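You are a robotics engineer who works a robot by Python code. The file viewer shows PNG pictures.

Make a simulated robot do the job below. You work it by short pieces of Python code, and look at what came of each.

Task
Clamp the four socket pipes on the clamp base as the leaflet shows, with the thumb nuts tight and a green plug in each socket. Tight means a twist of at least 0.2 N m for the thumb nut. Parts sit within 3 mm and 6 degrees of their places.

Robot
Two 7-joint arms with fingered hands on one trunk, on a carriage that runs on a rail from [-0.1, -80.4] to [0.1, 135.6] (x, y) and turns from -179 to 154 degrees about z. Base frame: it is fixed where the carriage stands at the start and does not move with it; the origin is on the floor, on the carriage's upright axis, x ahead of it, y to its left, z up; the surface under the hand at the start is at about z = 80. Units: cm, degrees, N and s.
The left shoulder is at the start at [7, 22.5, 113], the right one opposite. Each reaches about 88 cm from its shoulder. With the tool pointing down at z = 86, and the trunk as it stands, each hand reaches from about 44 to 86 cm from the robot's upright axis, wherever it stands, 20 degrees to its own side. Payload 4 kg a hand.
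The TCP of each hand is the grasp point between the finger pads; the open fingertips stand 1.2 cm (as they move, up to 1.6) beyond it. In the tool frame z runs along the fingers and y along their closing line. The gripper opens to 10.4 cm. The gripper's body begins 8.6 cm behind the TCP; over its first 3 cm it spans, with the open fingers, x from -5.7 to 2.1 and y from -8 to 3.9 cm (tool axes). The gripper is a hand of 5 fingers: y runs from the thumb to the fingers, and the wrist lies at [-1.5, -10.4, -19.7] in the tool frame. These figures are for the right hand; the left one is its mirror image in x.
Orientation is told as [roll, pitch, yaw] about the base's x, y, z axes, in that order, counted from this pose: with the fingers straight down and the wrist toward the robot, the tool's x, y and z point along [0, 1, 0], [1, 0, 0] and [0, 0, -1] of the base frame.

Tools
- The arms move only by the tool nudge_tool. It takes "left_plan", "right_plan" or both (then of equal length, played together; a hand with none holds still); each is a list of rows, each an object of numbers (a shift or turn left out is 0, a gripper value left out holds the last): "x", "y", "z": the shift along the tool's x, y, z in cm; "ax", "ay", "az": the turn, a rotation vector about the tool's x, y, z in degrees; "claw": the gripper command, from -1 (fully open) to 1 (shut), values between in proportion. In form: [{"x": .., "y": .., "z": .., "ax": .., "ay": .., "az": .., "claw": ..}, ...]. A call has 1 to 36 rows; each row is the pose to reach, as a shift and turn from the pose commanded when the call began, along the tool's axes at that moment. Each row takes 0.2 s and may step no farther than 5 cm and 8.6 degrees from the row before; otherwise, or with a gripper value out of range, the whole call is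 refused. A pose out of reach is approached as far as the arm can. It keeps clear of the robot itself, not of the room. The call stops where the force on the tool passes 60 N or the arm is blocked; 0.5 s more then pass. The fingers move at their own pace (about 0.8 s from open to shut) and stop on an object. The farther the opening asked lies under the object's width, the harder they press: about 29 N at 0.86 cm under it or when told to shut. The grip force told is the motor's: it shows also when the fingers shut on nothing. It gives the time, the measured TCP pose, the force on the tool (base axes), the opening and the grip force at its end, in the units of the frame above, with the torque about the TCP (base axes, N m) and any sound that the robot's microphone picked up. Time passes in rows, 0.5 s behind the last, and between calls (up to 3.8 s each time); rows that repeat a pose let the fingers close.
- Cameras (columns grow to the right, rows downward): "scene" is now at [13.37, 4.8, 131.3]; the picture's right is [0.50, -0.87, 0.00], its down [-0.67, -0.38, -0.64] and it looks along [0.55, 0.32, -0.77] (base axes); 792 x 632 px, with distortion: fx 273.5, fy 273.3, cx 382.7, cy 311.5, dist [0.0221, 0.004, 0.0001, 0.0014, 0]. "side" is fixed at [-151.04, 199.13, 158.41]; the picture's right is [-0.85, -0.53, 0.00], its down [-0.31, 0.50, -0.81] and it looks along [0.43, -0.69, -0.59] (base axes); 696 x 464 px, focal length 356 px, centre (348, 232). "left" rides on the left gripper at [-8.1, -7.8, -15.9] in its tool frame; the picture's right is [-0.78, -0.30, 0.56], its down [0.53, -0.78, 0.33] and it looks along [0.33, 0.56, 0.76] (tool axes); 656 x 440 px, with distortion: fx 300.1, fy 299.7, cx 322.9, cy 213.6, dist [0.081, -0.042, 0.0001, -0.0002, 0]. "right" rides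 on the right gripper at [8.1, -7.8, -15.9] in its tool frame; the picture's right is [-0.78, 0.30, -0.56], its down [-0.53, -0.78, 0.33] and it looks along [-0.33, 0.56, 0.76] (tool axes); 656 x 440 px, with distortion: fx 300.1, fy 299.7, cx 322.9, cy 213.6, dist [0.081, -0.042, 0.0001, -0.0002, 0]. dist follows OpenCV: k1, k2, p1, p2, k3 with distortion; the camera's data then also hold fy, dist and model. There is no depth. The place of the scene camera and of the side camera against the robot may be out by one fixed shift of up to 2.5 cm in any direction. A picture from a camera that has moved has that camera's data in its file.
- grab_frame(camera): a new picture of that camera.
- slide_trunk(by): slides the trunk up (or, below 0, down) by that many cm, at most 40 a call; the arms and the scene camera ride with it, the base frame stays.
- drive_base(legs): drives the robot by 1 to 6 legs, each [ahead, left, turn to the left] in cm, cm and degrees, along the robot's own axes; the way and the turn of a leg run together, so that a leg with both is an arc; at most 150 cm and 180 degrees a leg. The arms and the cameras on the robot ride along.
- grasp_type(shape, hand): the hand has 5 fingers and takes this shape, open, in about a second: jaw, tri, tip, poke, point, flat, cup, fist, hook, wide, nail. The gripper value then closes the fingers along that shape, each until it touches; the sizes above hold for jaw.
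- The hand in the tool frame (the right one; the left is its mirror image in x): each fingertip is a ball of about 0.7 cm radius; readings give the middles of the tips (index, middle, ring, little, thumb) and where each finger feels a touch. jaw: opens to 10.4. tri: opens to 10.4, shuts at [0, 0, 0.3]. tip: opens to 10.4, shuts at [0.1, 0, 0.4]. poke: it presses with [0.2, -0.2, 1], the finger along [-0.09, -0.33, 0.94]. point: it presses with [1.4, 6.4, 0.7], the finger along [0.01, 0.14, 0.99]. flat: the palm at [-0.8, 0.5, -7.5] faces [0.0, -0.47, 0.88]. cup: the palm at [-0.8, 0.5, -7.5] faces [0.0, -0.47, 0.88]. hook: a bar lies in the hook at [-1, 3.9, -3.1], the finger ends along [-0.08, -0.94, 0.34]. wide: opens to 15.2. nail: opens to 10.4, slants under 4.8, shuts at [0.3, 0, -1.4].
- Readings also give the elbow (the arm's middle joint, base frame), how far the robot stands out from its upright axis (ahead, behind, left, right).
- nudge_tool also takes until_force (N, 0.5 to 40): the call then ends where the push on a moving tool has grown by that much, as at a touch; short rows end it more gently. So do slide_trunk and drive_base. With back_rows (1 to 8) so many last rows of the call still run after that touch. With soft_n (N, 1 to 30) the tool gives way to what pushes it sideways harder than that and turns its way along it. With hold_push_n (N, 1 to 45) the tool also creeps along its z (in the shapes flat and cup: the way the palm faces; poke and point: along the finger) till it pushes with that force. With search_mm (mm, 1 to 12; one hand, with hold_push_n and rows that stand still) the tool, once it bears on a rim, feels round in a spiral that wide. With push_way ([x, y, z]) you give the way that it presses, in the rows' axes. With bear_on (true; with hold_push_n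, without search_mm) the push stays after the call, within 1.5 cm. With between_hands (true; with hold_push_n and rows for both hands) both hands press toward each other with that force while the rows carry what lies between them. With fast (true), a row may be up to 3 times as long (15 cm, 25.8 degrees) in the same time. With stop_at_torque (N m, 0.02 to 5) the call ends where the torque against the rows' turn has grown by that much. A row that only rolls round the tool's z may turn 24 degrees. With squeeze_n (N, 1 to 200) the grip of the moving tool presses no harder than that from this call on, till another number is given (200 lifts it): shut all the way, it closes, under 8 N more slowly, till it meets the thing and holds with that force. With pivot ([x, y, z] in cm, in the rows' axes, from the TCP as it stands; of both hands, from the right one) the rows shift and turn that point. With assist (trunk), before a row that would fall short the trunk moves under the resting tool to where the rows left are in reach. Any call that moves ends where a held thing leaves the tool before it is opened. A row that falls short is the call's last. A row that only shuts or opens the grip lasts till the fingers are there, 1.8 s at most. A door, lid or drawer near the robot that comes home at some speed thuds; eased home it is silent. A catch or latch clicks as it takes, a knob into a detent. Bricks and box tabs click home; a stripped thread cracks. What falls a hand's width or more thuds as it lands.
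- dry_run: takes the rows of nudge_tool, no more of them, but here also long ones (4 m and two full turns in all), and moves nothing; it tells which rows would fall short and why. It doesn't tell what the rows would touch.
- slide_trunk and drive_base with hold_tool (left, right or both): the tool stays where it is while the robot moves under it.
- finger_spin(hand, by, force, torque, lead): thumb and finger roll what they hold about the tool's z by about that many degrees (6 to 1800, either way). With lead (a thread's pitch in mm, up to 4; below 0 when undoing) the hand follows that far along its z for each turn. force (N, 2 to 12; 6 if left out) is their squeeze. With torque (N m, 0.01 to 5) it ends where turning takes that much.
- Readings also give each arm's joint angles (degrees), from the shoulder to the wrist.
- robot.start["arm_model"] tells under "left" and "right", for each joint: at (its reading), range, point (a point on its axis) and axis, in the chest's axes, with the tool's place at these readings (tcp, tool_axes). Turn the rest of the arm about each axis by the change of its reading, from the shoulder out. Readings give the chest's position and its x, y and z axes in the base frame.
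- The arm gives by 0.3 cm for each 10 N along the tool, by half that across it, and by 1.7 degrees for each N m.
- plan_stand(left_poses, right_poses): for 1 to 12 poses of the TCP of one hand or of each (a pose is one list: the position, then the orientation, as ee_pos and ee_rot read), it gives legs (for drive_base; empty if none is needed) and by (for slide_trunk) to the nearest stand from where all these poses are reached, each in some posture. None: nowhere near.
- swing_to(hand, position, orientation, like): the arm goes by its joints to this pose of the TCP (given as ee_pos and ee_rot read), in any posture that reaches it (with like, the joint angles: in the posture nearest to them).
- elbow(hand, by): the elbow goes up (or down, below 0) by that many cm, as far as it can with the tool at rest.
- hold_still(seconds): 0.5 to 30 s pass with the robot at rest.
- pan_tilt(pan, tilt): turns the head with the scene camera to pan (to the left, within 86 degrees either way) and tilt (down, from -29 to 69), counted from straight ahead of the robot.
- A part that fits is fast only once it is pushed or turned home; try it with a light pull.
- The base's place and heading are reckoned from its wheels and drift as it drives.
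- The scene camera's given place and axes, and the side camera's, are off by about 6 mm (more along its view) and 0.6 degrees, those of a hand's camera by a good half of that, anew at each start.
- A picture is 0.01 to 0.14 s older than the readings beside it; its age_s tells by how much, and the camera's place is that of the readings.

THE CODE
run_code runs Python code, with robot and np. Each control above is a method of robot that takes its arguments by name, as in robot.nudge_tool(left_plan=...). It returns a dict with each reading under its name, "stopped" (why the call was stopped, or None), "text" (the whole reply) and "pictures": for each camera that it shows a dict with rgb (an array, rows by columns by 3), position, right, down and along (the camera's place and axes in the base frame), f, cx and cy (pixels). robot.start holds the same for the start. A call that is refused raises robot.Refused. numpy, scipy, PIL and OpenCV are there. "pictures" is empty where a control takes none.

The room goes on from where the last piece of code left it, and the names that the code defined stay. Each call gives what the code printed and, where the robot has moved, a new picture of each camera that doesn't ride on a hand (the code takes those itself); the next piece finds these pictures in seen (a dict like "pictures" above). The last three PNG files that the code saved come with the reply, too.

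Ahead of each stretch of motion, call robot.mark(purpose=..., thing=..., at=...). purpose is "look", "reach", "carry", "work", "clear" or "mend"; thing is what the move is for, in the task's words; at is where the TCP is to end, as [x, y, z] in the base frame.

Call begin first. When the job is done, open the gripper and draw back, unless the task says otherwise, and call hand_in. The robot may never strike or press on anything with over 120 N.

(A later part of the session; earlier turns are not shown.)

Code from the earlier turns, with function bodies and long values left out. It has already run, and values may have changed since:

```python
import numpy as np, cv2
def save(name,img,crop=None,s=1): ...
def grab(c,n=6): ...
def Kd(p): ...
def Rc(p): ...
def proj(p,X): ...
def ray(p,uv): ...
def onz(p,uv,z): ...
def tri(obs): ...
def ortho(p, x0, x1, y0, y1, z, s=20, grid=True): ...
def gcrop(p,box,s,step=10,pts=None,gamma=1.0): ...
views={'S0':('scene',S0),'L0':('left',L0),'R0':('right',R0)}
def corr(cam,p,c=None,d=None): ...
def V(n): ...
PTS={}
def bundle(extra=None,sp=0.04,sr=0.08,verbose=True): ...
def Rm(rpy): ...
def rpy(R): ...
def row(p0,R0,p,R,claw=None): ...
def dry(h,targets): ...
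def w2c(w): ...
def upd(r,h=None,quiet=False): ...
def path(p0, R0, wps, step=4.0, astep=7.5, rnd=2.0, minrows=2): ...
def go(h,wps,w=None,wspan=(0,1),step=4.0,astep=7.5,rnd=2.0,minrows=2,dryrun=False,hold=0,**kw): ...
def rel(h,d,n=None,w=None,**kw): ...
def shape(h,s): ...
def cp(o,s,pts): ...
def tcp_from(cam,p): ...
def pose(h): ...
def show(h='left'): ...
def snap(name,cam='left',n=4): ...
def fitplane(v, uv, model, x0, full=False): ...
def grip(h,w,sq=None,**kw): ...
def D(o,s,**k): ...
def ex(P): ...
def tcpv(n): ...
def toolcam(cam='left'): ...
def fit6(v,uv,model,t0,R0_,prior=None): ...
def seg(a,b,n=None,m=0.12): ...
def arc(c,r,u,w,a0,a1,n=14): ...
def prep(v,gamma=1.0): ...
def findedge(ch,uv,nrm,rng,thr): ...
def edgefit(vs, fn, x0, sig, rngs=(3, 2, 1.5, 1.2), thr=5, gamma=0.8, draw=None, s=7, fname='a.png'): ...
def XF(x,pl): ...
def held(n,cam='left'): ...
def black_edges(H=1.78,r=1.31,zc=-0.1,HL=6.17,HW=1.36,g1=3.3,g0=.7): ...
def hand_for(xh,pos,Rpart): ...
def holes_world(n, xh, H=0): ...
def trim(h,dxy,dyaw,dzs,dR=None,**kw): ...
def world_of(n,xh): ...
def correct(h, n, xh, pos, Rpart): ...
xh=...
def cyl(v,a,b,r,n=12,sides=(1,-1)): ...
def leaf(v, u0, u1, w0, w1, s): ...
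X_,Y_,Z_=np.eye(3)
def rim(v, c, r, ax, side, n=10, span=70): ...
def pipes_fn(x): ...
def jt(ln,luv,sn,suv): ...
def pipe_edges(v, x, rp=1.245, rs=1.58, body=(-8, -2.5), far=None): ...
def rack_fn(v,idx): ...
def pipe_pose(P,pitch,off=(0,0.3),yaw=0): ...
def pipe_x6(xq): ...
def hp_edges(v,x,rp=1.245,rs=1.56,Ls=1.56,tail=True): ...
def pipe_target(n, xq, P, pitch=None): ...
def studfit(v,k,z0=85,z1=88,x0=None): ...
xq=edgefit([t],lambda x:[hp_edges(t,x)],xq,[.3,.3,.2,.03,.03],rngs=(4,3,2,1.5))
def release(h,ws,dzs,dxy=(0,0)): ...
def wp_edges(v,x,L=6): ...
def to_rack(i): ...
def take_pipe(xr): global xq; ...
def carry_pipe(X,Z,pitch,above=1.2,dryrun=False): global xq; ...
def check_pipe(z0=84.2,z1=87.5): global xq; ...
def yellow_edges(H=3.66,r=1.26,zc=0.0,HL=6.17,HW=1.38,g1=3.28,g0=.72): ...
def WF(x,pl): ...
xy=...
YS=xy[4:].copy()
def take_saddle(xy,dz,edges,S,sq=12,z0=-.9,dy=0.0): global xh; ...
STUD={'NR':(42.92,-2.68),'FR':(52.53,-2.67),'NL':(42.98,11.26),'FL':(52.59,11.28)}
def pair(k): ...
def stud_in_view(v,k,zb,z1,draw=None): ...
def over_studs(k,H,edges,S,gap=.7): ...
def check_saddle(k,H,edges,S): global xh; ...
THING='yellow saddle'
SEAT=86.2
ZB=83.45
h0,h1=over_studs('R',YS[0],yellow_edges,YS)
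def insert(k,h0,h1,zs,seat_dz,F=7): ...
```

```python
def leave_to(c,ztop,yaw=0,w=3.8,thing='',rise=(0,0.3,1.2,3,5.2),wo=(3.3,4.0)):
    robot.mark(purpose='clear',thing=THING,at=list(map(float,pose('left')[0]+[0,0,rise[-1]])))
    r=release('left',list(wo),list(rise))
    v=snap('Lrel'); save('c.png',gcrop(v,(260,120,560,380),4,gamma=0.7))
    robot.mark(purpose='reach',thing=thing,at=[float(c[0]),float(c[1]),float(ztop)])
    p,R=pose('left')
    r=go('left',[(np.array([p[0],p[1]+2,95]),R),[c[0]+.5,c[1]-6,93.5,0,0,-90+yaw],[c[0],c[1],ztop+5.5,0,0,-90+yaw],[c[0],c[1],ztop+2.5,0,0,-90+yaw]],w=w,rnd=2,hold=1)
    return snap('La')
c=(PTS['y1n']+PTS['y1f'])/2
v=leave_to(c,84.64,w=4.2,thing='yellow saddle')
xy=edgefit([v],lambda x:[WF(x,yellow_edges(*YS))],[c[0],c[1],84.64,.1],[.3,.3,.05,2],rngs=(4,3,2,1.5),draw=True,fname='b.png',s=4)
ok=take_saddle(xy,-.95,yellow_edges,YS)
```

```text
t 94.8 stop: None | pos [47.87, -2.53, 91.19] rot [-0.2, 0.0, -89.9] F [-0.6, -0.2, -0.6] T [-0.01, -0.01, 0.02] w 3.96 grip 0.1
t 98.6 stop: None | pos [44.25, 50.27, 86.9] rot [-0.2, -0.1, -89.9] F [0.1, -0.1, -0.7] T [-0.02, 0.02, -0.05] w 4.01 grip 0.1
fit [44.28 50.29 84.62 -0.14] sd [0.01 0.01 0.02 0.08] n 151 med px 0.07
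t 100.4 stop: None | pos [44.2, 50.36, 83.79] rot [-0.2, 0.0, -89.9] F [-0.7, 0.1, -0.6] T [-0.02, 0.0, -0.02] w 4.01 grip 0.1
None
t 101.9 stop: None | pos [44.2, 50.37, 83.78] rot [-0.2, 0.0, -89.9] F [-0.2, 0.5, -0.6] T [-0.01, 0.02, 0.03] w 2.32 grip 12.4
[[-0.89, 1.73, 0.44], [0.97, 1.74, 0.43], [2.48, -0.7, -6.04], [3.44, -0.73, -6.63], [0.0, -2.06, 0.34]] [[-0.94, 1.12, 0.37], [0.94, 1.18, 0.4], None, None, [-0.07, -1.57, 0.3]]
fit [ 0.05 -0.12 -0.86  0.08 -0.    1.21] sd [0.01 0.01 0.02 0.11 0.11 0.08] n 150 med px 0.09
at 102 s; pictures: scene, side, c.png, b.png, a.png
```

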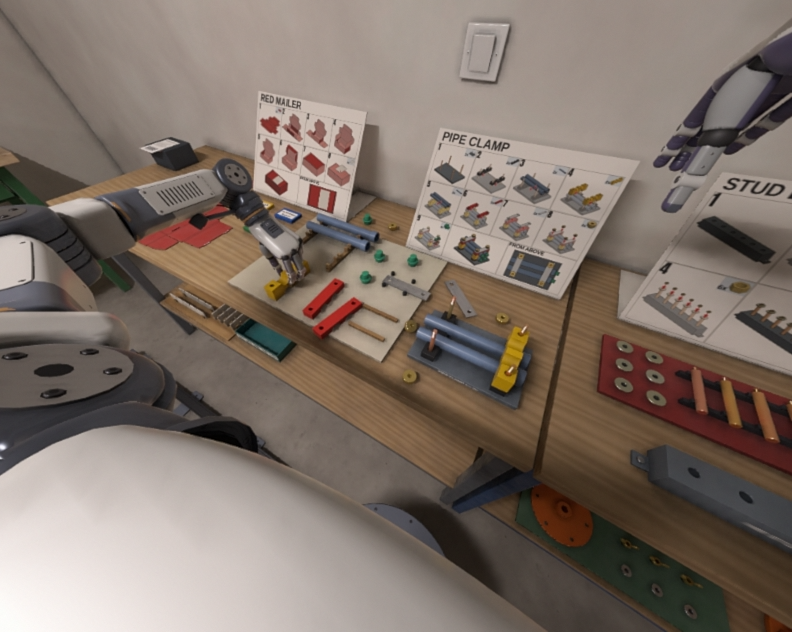

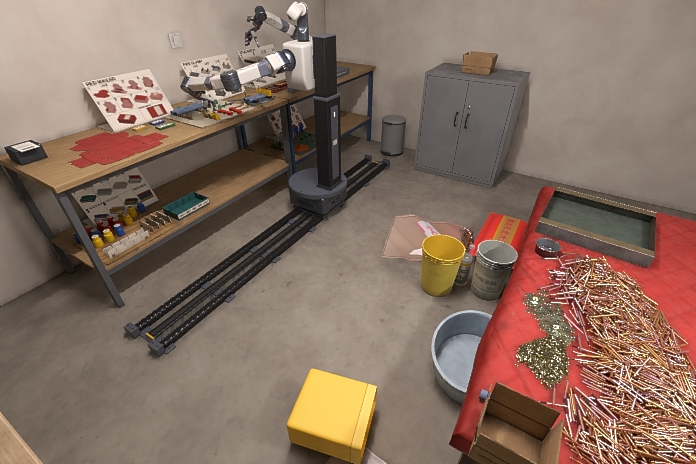

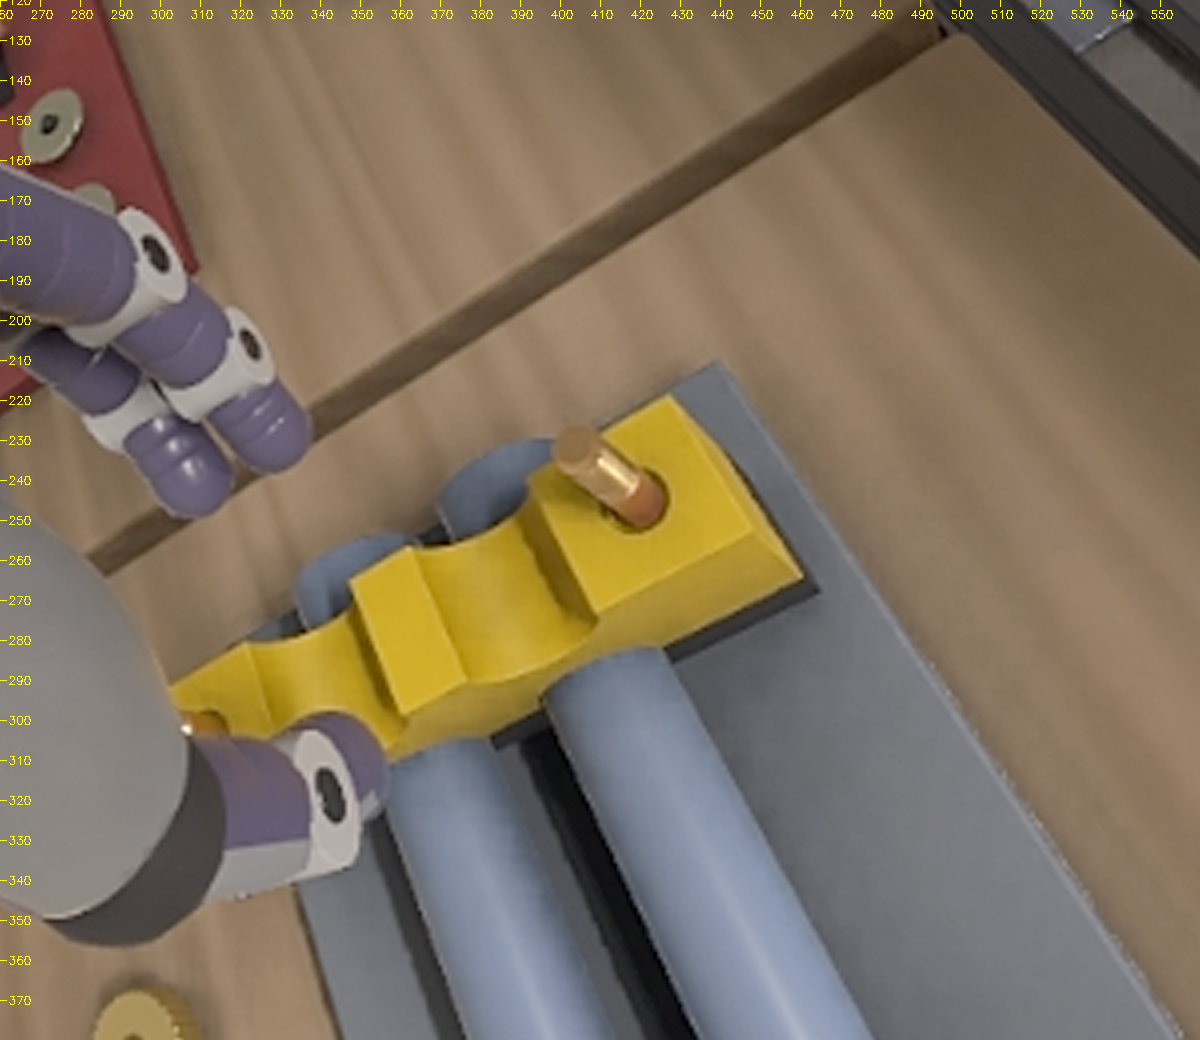

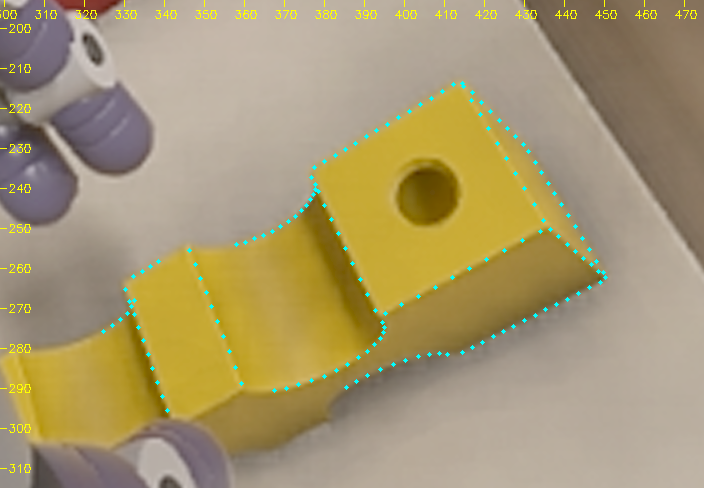

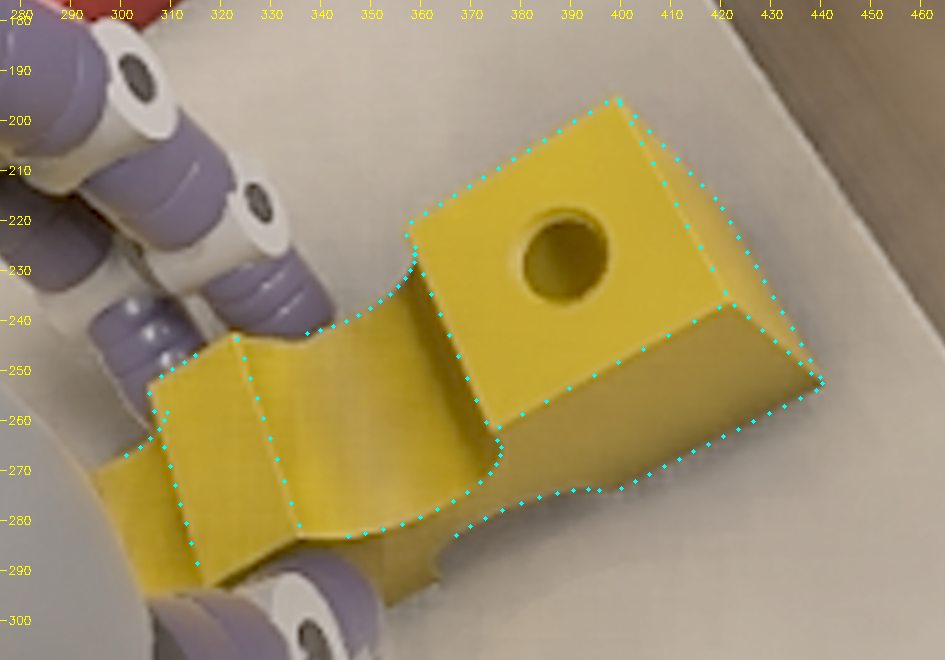

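```python
h0,h1=over_studs('L',YS[0],yellow_edges,YS)
print(stud_in_view(V('Lp'),'NL',83.45,86,draw=True))
```

```text
t 105.5 stop: None | pos [47.65, 11.09, 93.37] rot [-0.1, -0.1, -89.0] F [1.0, 0.1, -0.6] T [0.0, -0.01, -0.05] w 2.32 grip 11.6
fit [ 0.03 -0.17 -0.9  -0.34  0.27  1.46] sd [0.01 0.01 0.02 0.11 0.12 0.1 ] n 149 med px 0.09
top [43.04 11.27 94.26 52.62 11.19 94.28] bottom [43.04 11.24 90.68 52.62 11.15 90.7 ] studs (42.98, 11.26) (52.59, 11.28)
fit [43.02 11.38] sd [0.01 0.01] n 28 med px 0.13
[43.02 11.38]
at 106 s; pictures: scene, side, a.png, b.png, c.png
```

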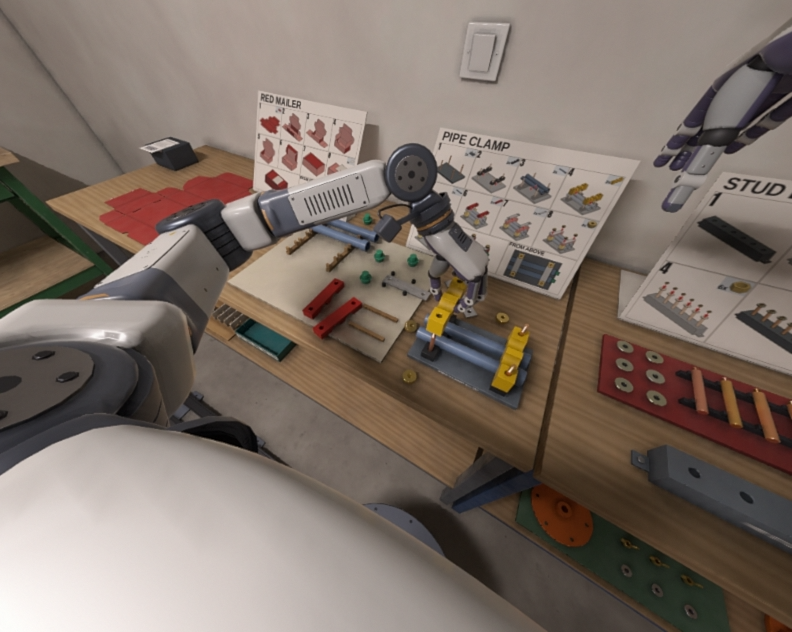

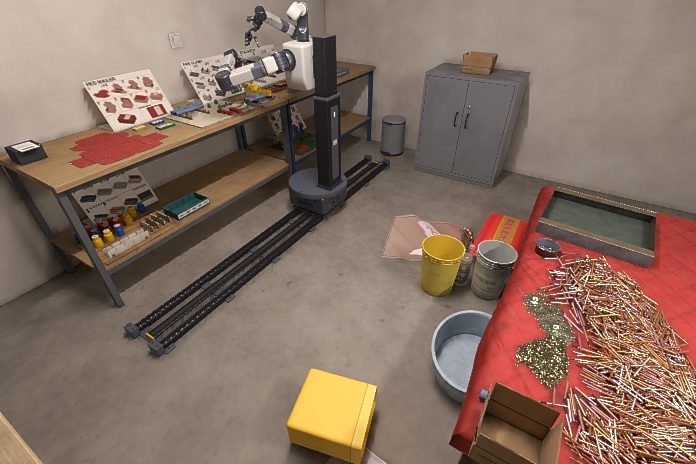

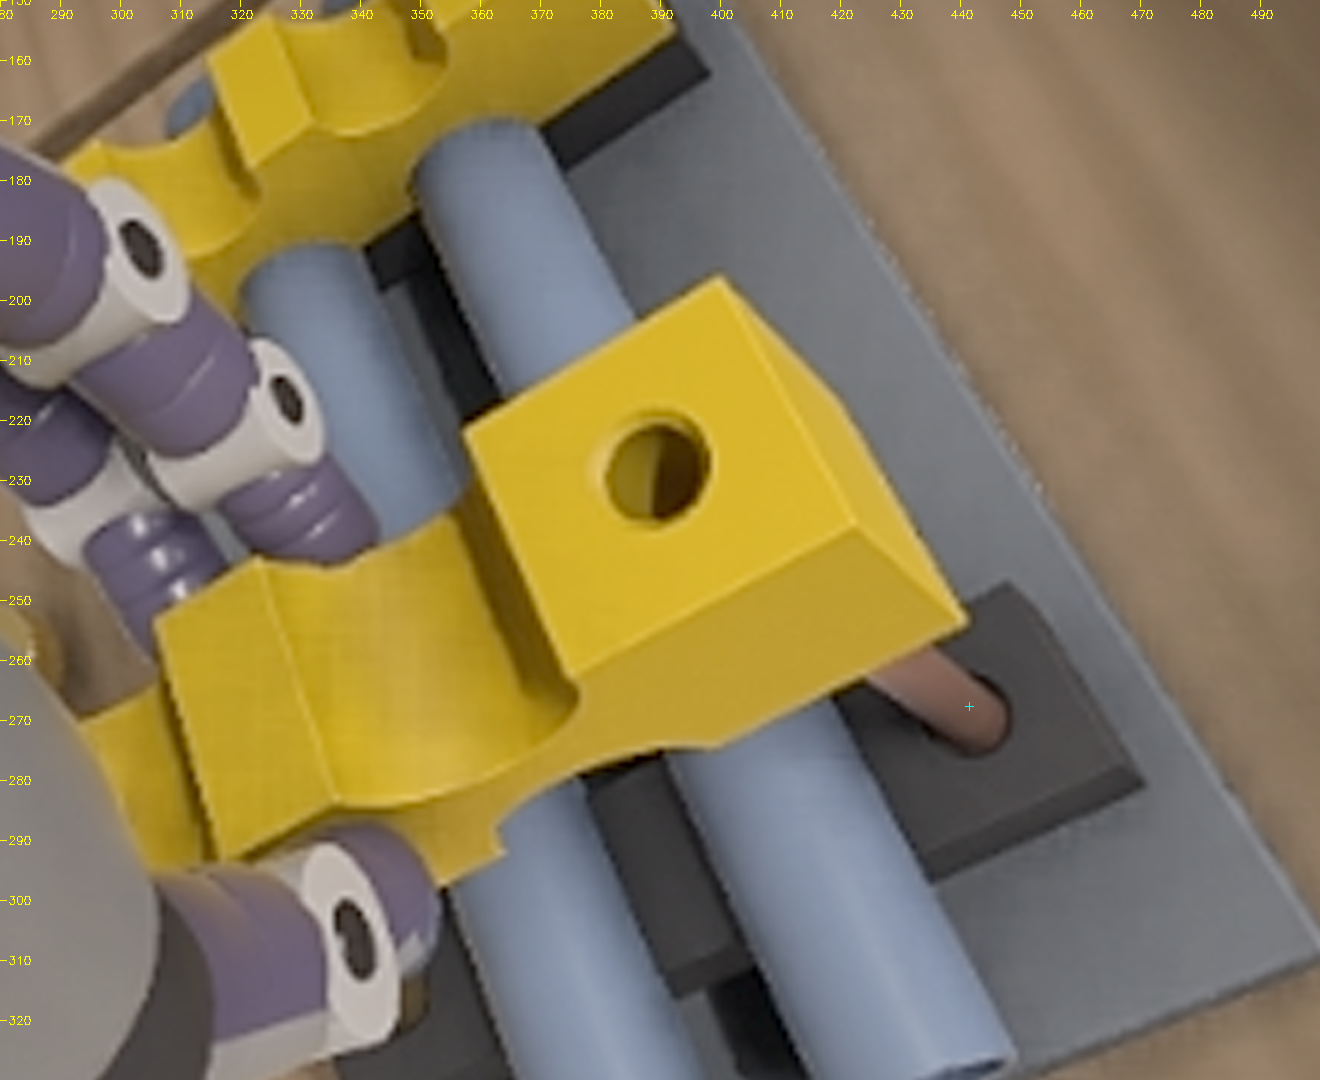

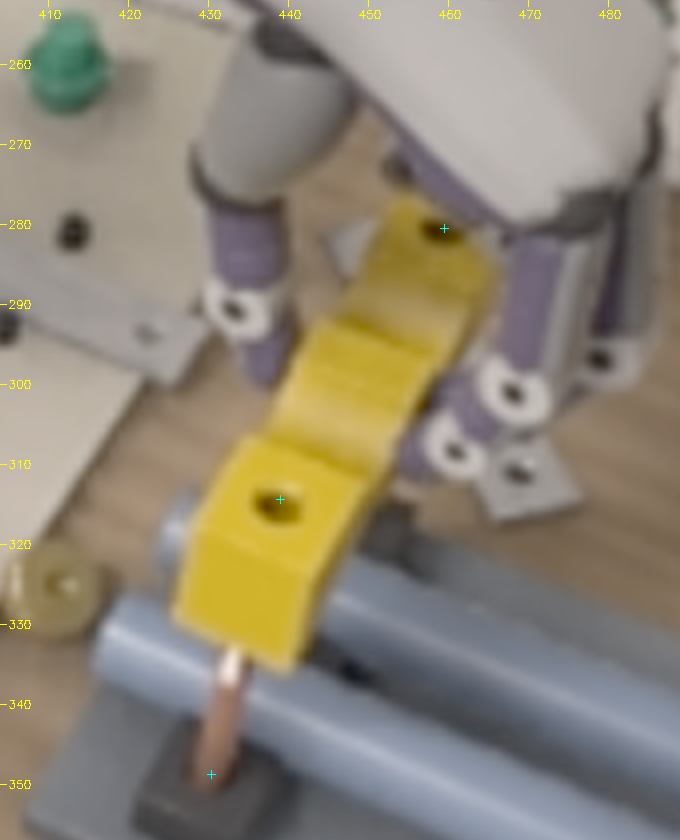

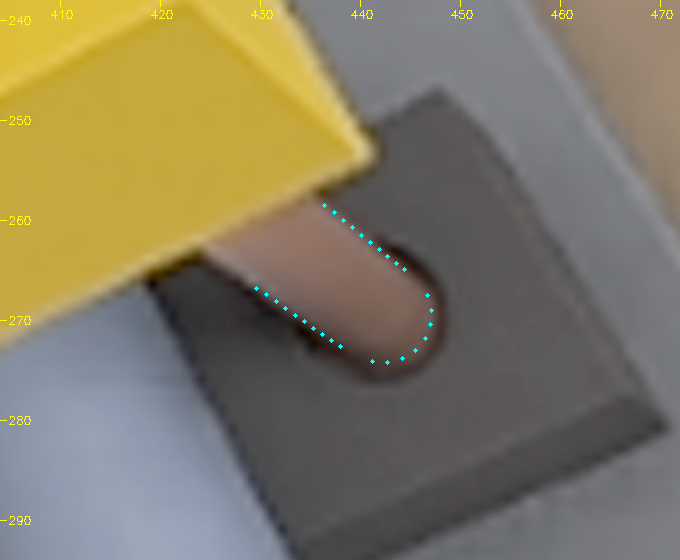

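```python
def insert(k,h0,h1,off,seat_dz,F=7):
    off=np.array(off); c,a=pair(k); d=h1[1]-h1[0]
    dxy=c+off-(h1[:,:2].mean(0)*.7+h0[:,:2].mean(0)*.3); dyaw=a-np.degrees(np.arctan2(d[1],d[0]))
    g=h1[:,2].min()-89.85; print('off',off,'dxy',dxy,'dyaw',dyaw,'gap',g)
    dz=[-.1,-g*.6,-g-.05,-g-.45,-g-1.0]; dz=[max(q,seat_dz) for q in dz]
    while dz[-1]>seat_dz+.01: dz.append(max(dz[-1]-.8,seat_dz))
    r=trim('left',dxy,dyaw,dz,until_force=F); print(r.get('left_touch'))
    v=snap('Lq'); s=snap('Sq','scene'); u=proj(s,[c[0],c[1],87])[0].astype(int)
    save('a.png',gcrop(v,(280,150,500,330),5,gamma=0.7)); save('b.png',gcrop(s,(u[0]-45,u[1]-50,u[0]+45,u[1]+50),7,gamma=0.6))
    return r
r=insert('L',h0,h1,(0.03,0.03),83.4-h1[:,2].mean())
```

```text
off [0.03 0.03] dxy [-0.02  0.09] dyaw 0.6519439116891654 gap 0.8263660585248829
t 109.1 stop: None | pos [47.63, 11.07, 85.94] rot [0.0, -0.1, -88.4] F [0.5, 0.5, -0.1] T [0.01, 0.01, -0.02] w 2.33 grip 12.2
[[-0.9, 1.21, 0.38], [0.98, 1.21, 0.43], None, None, [0.01, -1.58, 0.29]]
at 109 s; pictures: scene, side, a.png, b.png
```

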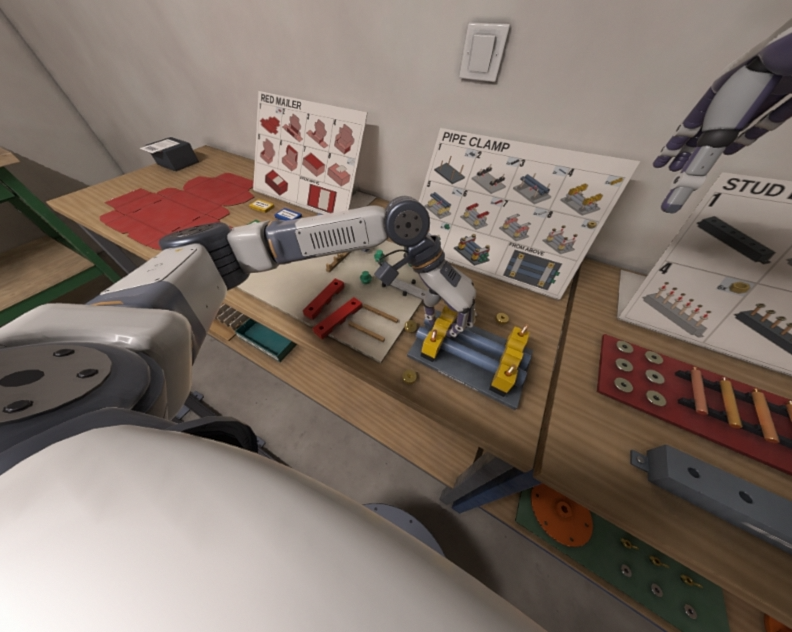

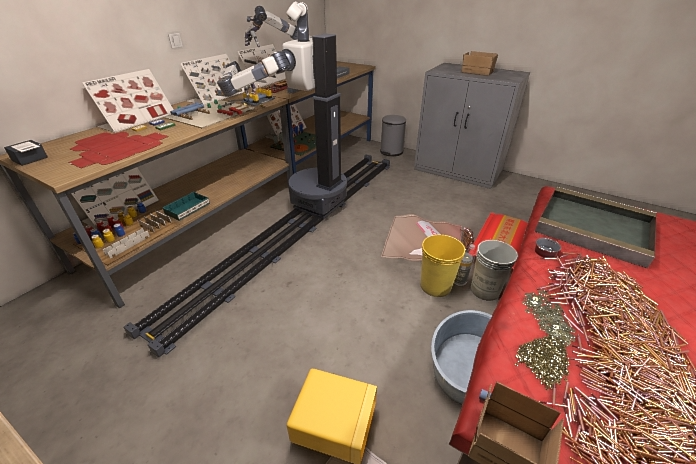

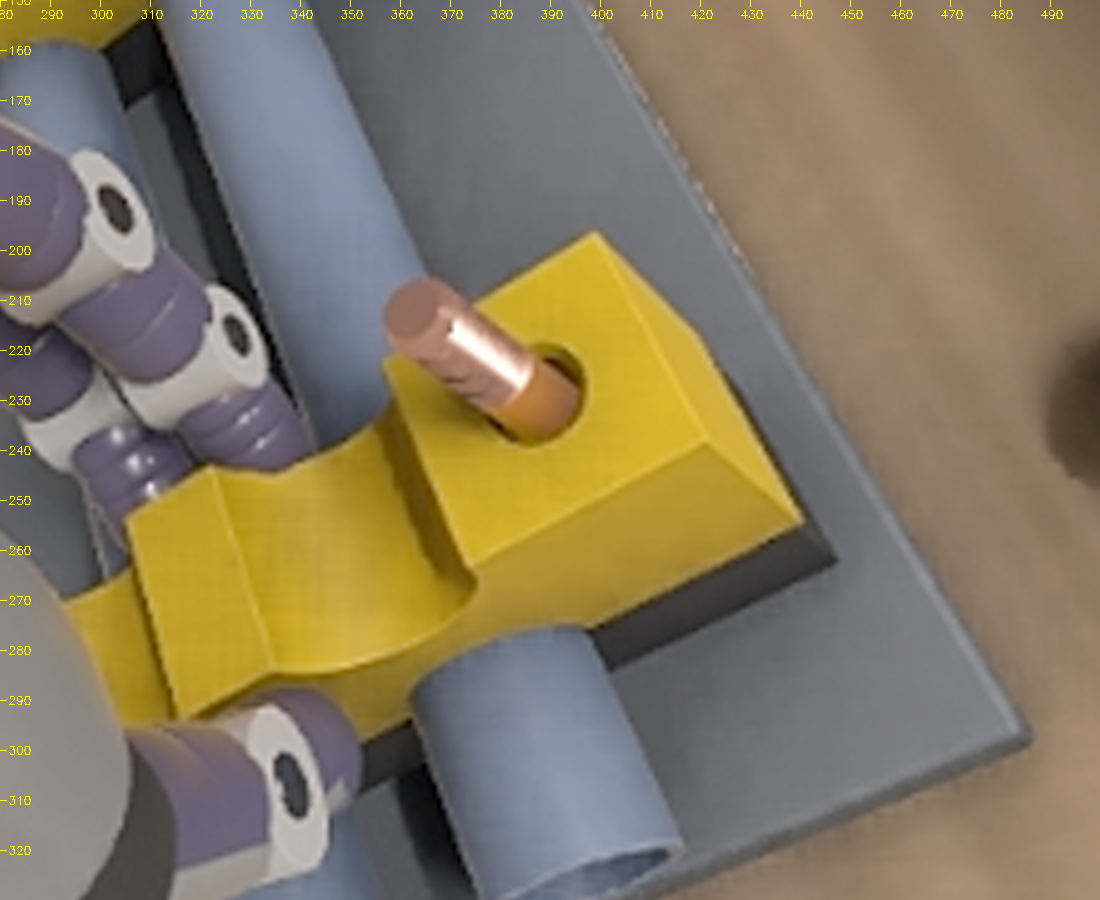

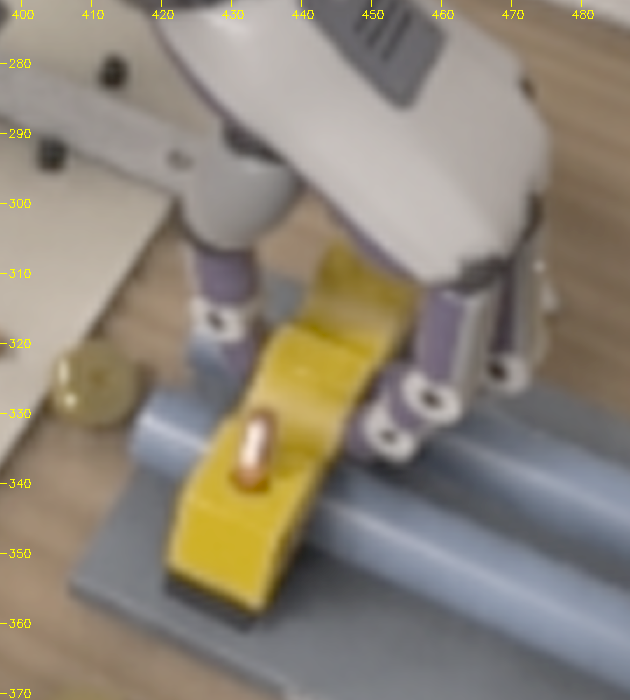

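```python
robot.mark(purpose='clear',thing='yellow saddle',at=[47.6,11.1,91])
r=release('left',[3.3,3.9],[0,0.3,1.2,3,5.2])
v=snap('L25')
xs=edgefit([v],lambda x:[WF(x,yellow_edges(*YS))],[47.78,11.27,86.95,.1],[.3,.3,.3,2],rngs=(4,3,2,1.5),draw=True,fname='b.png',s=4)
xr=to_rack(2)
ok=take_pipe(xr)
```

```text
t 111.5 stop: None | pos [47.69, 11.09, 90.96] rot [-0.1, -0.1, -88.5] F [-1.0, -0.1, -0.2] T [0.03, -0.04, -0.02] w 3.95 grip 0.0
fit [47.68 11.25 87.02 -0.23] sd [0.01 0.01 0.02 0.08] n 148 med px 0.08
t 115.5 stop: None | pos [64.74, 50.32, 87.25] rot [0.0, -17.1, 0.2] F [-0.1, -0.6, 0.4] T [-0.02, 0.03, 0.0] w 3.2 grip 0.0
settled [64.72 50.41 87.28] [ -0.02 -17.04   0.18]
fit [64.94 41.73 83.31] sd [0.03 0.01 0.04] n 65 med px 0.24
t 117.5 stop: None | pos [64.8, 50.38, 83.16] rot [0.0, -17.1, 0.3] F [-0.3, 0.2, -0.1] T [-0.01, 0.02, 0.02] w 3.2 grip 0.0
None
t 118.8 stop: None | pos [64.79, 50.38, 83.17] rot [0.1, -17.1, 0.3] F [-0.4, -0.1, 0.6] T [0.03, 0.02, -0.03] w 2.14 grip 12.3
[[-0.95, 1.73, 0.43], [0.86, 1.7, 0.45], [2.54, -0.72, -5.96], [3.63, -0.79, -6.52], [-0.01, -1.72, 0.35]] [[-0.93, 1.21, 0.29], [0.94, 1.31, 0.24], None, None, [0.02, -1.25, 0.27]]
fit [-8.62  0.13  0.15 -0.01 -0.02] sd [0.01 0.01 0.02 0.   0.  ] n 78 med px 0.17
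at 119 s; pictures: scene, side, b.png, a.png
```

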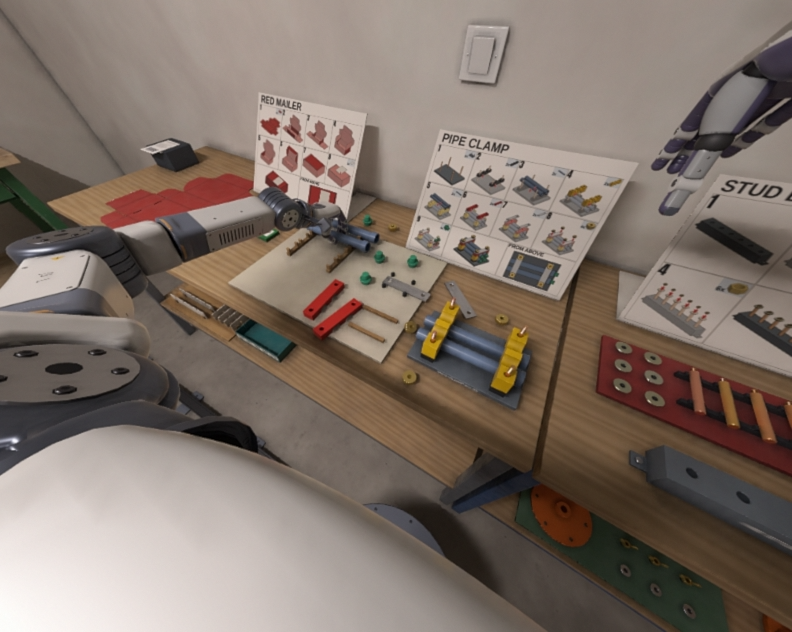

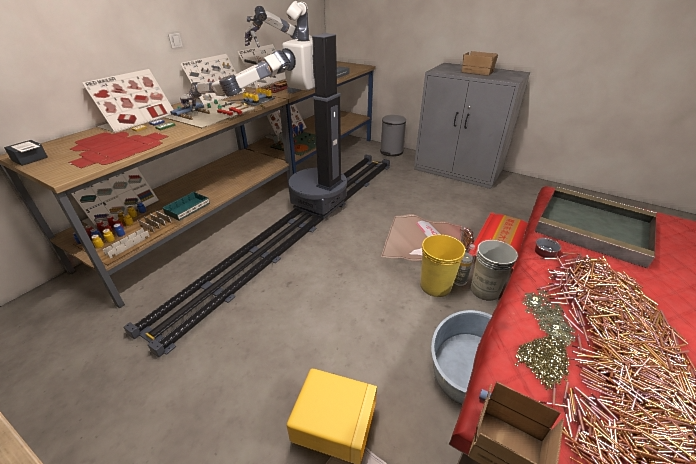

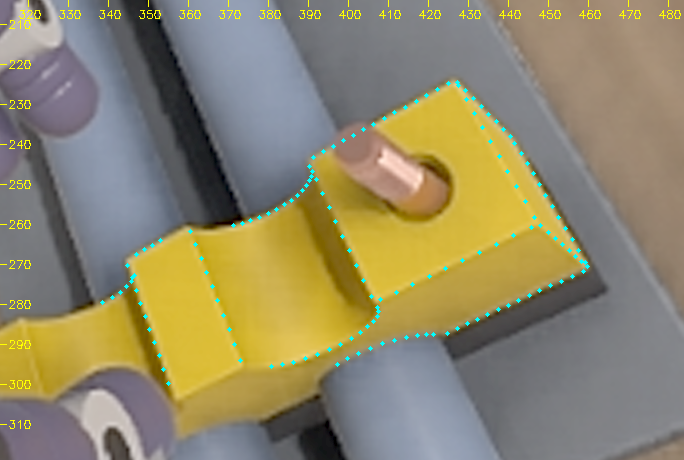

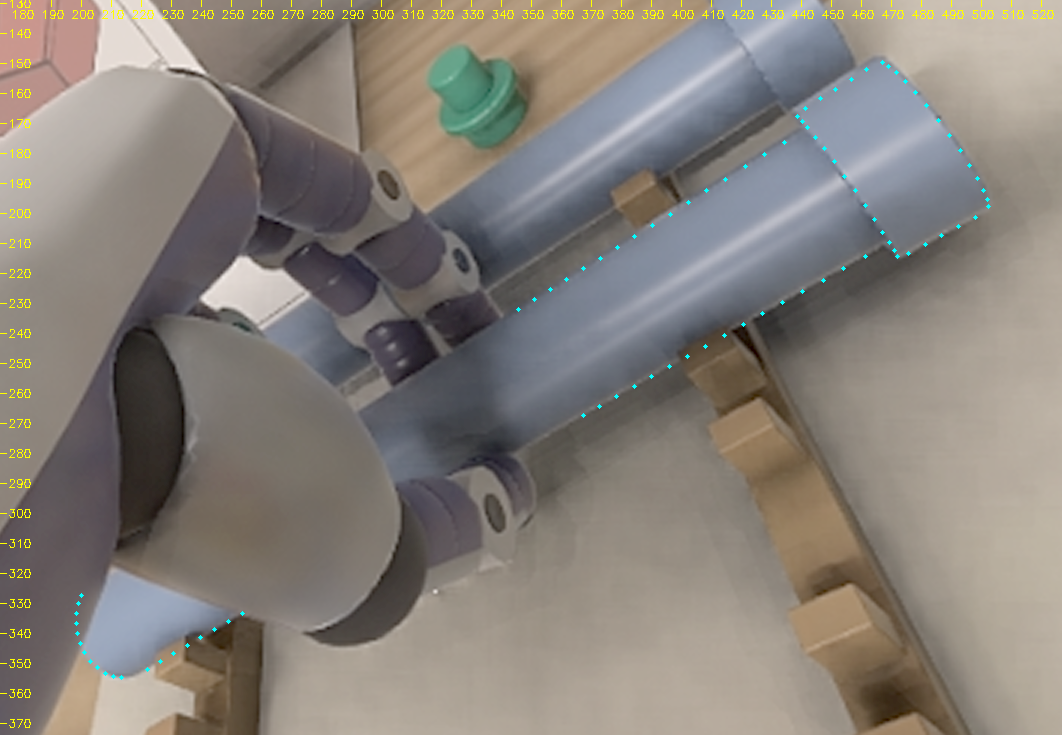

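```python
views['L26']=views['Lg']; views['L27']=views['Lr2']
def check_pipe(z0=87.4,z1=89.4):
    global xq
    v=snap('Lp',n=6); t=held('Lp')
    xq=edgefit([t],lambda x:[hp_edges(t,x)],xq,[.3,.3,.2,.03,.03],rngs=(4,3,2,1.5)); pw,Rw=world_of('Lp',pipe_x6(xq))
    s=studfit(v,'FR',z0,z1); s2=studfit(v,'NR',z0,z1); print('shoulder',pw,'axis',np.round(Rw[:,0],3)*100,'from studs %.2f %.2f'%(s[1]-pw[1],s2[1]-pw[1]))
    save('a.png',gcrop(v,(300,90,620,380),4,gamma=0.6))
    return pw,Rw,s
res=carry_pipe(45.74,87.05,0)
```

```text
[45.62  4.29 88.4 ] [-0.95 -0.   -0.46]
t 122.9 stop: None | pos [45.6, 4.23, 92.77] rot [-1.3, -0.3, -0.5] F [0.7, -0.1, -0.3] T [0.01, 0.02, 0.03] w 2.1 grip 12.4
fit [-8.6   0.03 -0.11  0.01  0.02] sd [0.01 0.01 0.02 0.   0.  ] n 88 med px 0.15
t 124.3 stop: None | pos [45.9, 4.32, 87.92] rot [1.0, 0.0, 0.5] F [0.3, 0.1, -0.5] T [-0.02, -0.01, 0.03] w 2.13 grip 12.4
fit [-8.62 -0.01 -0.15 -0.02  0.02] sd [0.   0.01 0.02 0.   0.  ] n 86 med px 0.12
fit [52.55 -2.81  0.29] sd [0.15 0.01 0.01] n 26 med px 0.10
fit [42.93 -2.67  0.39] sd [0.13 0.04 0.01] n 28 med px 0.11
shoulder [46.17 -4.26 88.24] axis [ -2.9 100.    0.1] from studs 1.45 1.58
at 124 s; pictures: scene, side, a.png
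```

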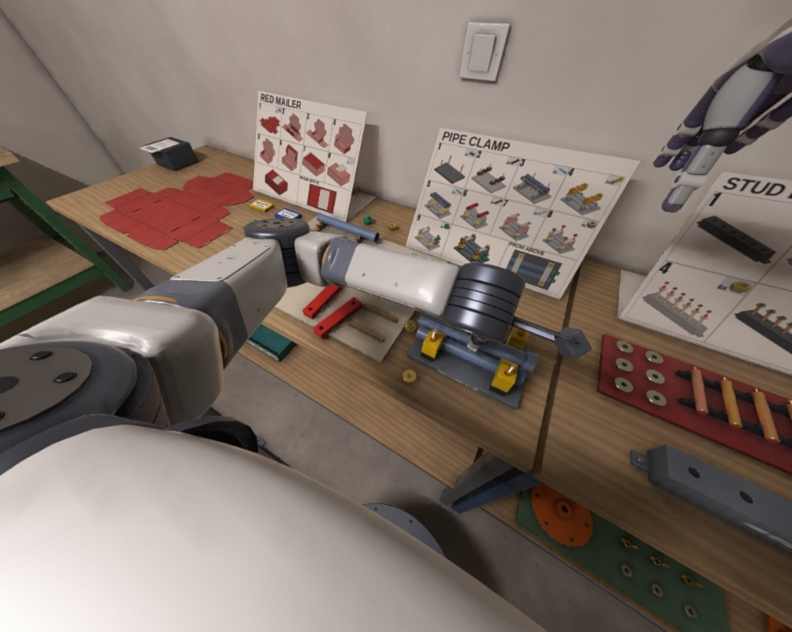

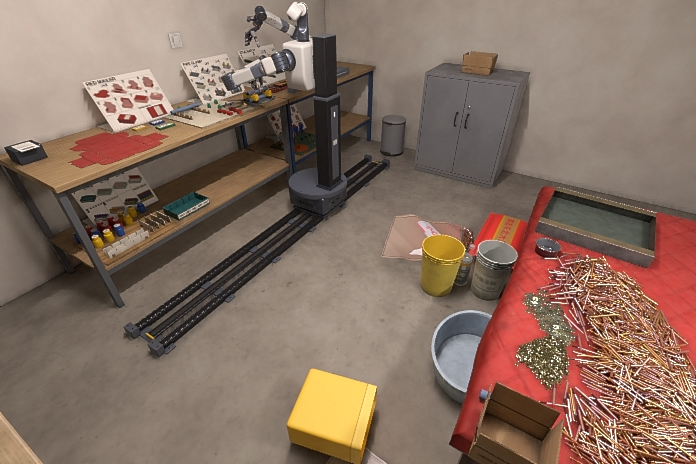

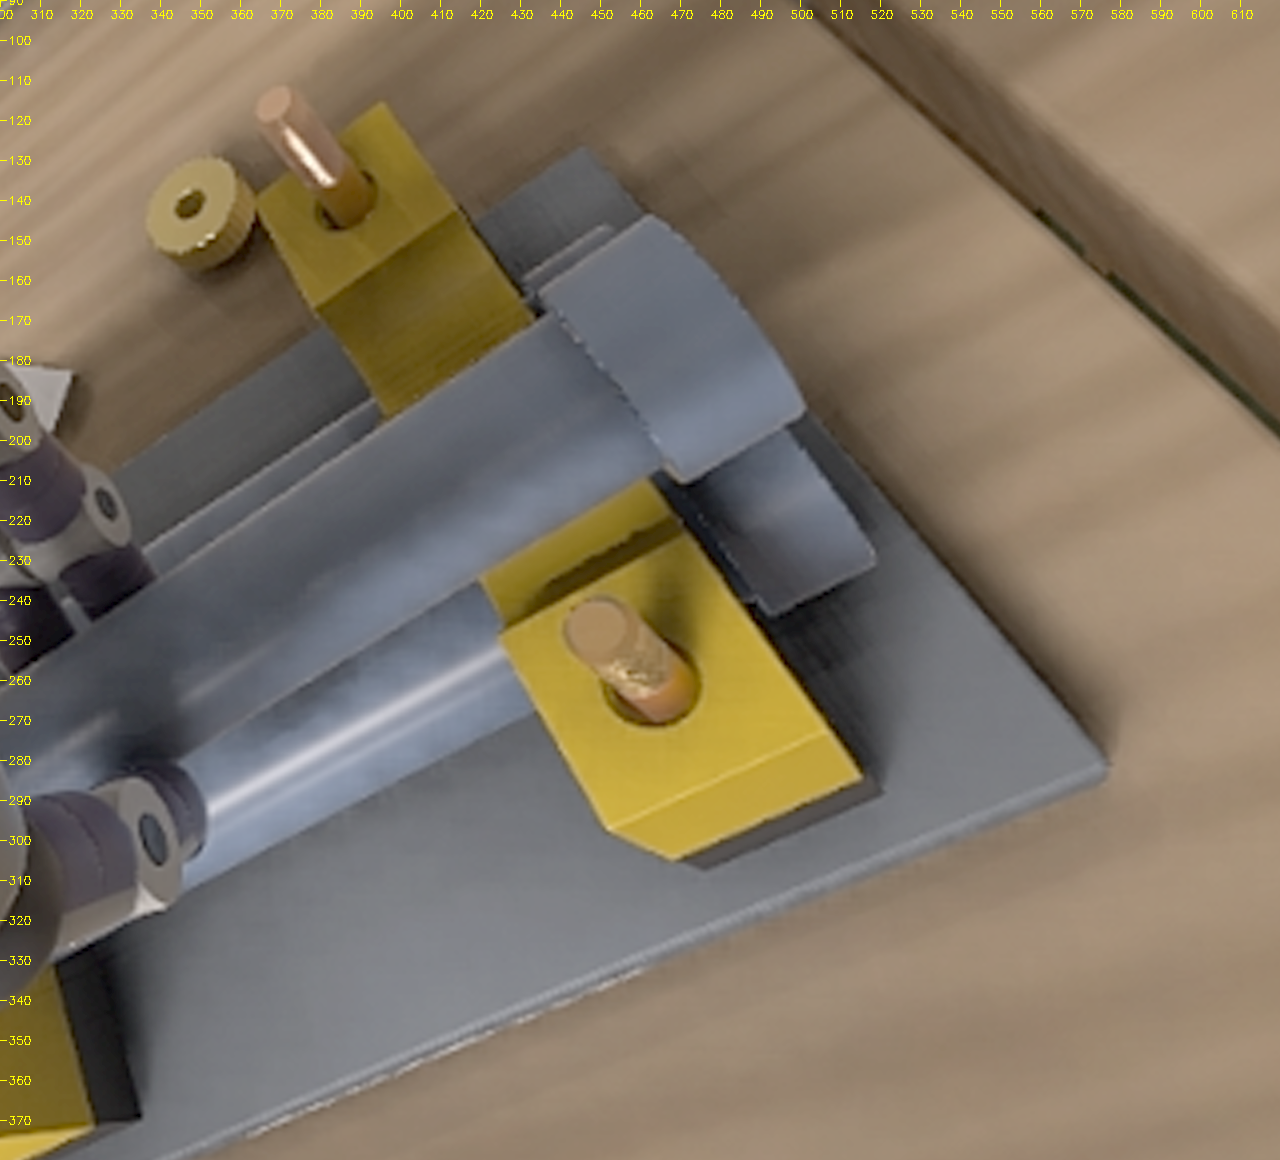

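```python
v=V('Lp'); tp=onz(v,cp((300,90),4,[(600,629),(274,105)]),89.85); print(tp,onz(v,cp((300,90),4,[(818,733),(686,538),(457,207),(384,101)]),87.02))
pw,Rw,s=res; dy=(tp[:,1].mean()-1.58)-pw[1]; print(dy)
r=trim('left',[-.17,dy],-1.6,[-.1,-.35,-.65,-.9,-1.15,-1.35],until_force=3); print(r.get('left_touch'))
res=check_pipe()
```

```text
[[42.84 -2.7  89.85]
 [52.49 -2.71 89.85]] [[41.52 -3.88 87.02]
 [44.32 -3.96 87.02]
 [50.96 -4.03 87.02]
 [53.79 -4.05 87.02]]
-0.024551299154586204
t 126.4 stop: stopped in row 6 (left hand): the force on the tool changed by as much as was asked; the commanded pose now lies on the row's line, as far along as the tool got | pos [45.63, 4.26, 86.83] rot [1.4, 0.3, -1.0] F [0.2, 0.2, 0.2] T [0.01, -0.02, 0.01] w 2.13 grip 12.4
[[-0.9, 1.23, 0.24], [0.91, 1.2, 0.36], None, None, [0.04, -1.21, 0.3]]
fit [-8.6   0.01 -0.15 -0.01  0.03] sd [0.   0.01 0.02 0.   0.  ] n 81 med px 0.16
fit [52.55 -2.78  0.28] sd [0.15 0.01 0.01] n 27 med px 0.09
fit [42.95 -2.68  0.37] sd [0.16 0.04 0.01] n 28 med px 0.24
shoulder [45.59 -4.36 87.01] axis [  0.5 100.   -0.2] from studs 1.58 1.67
at 126 s; pictures: scene, side, a.png
```

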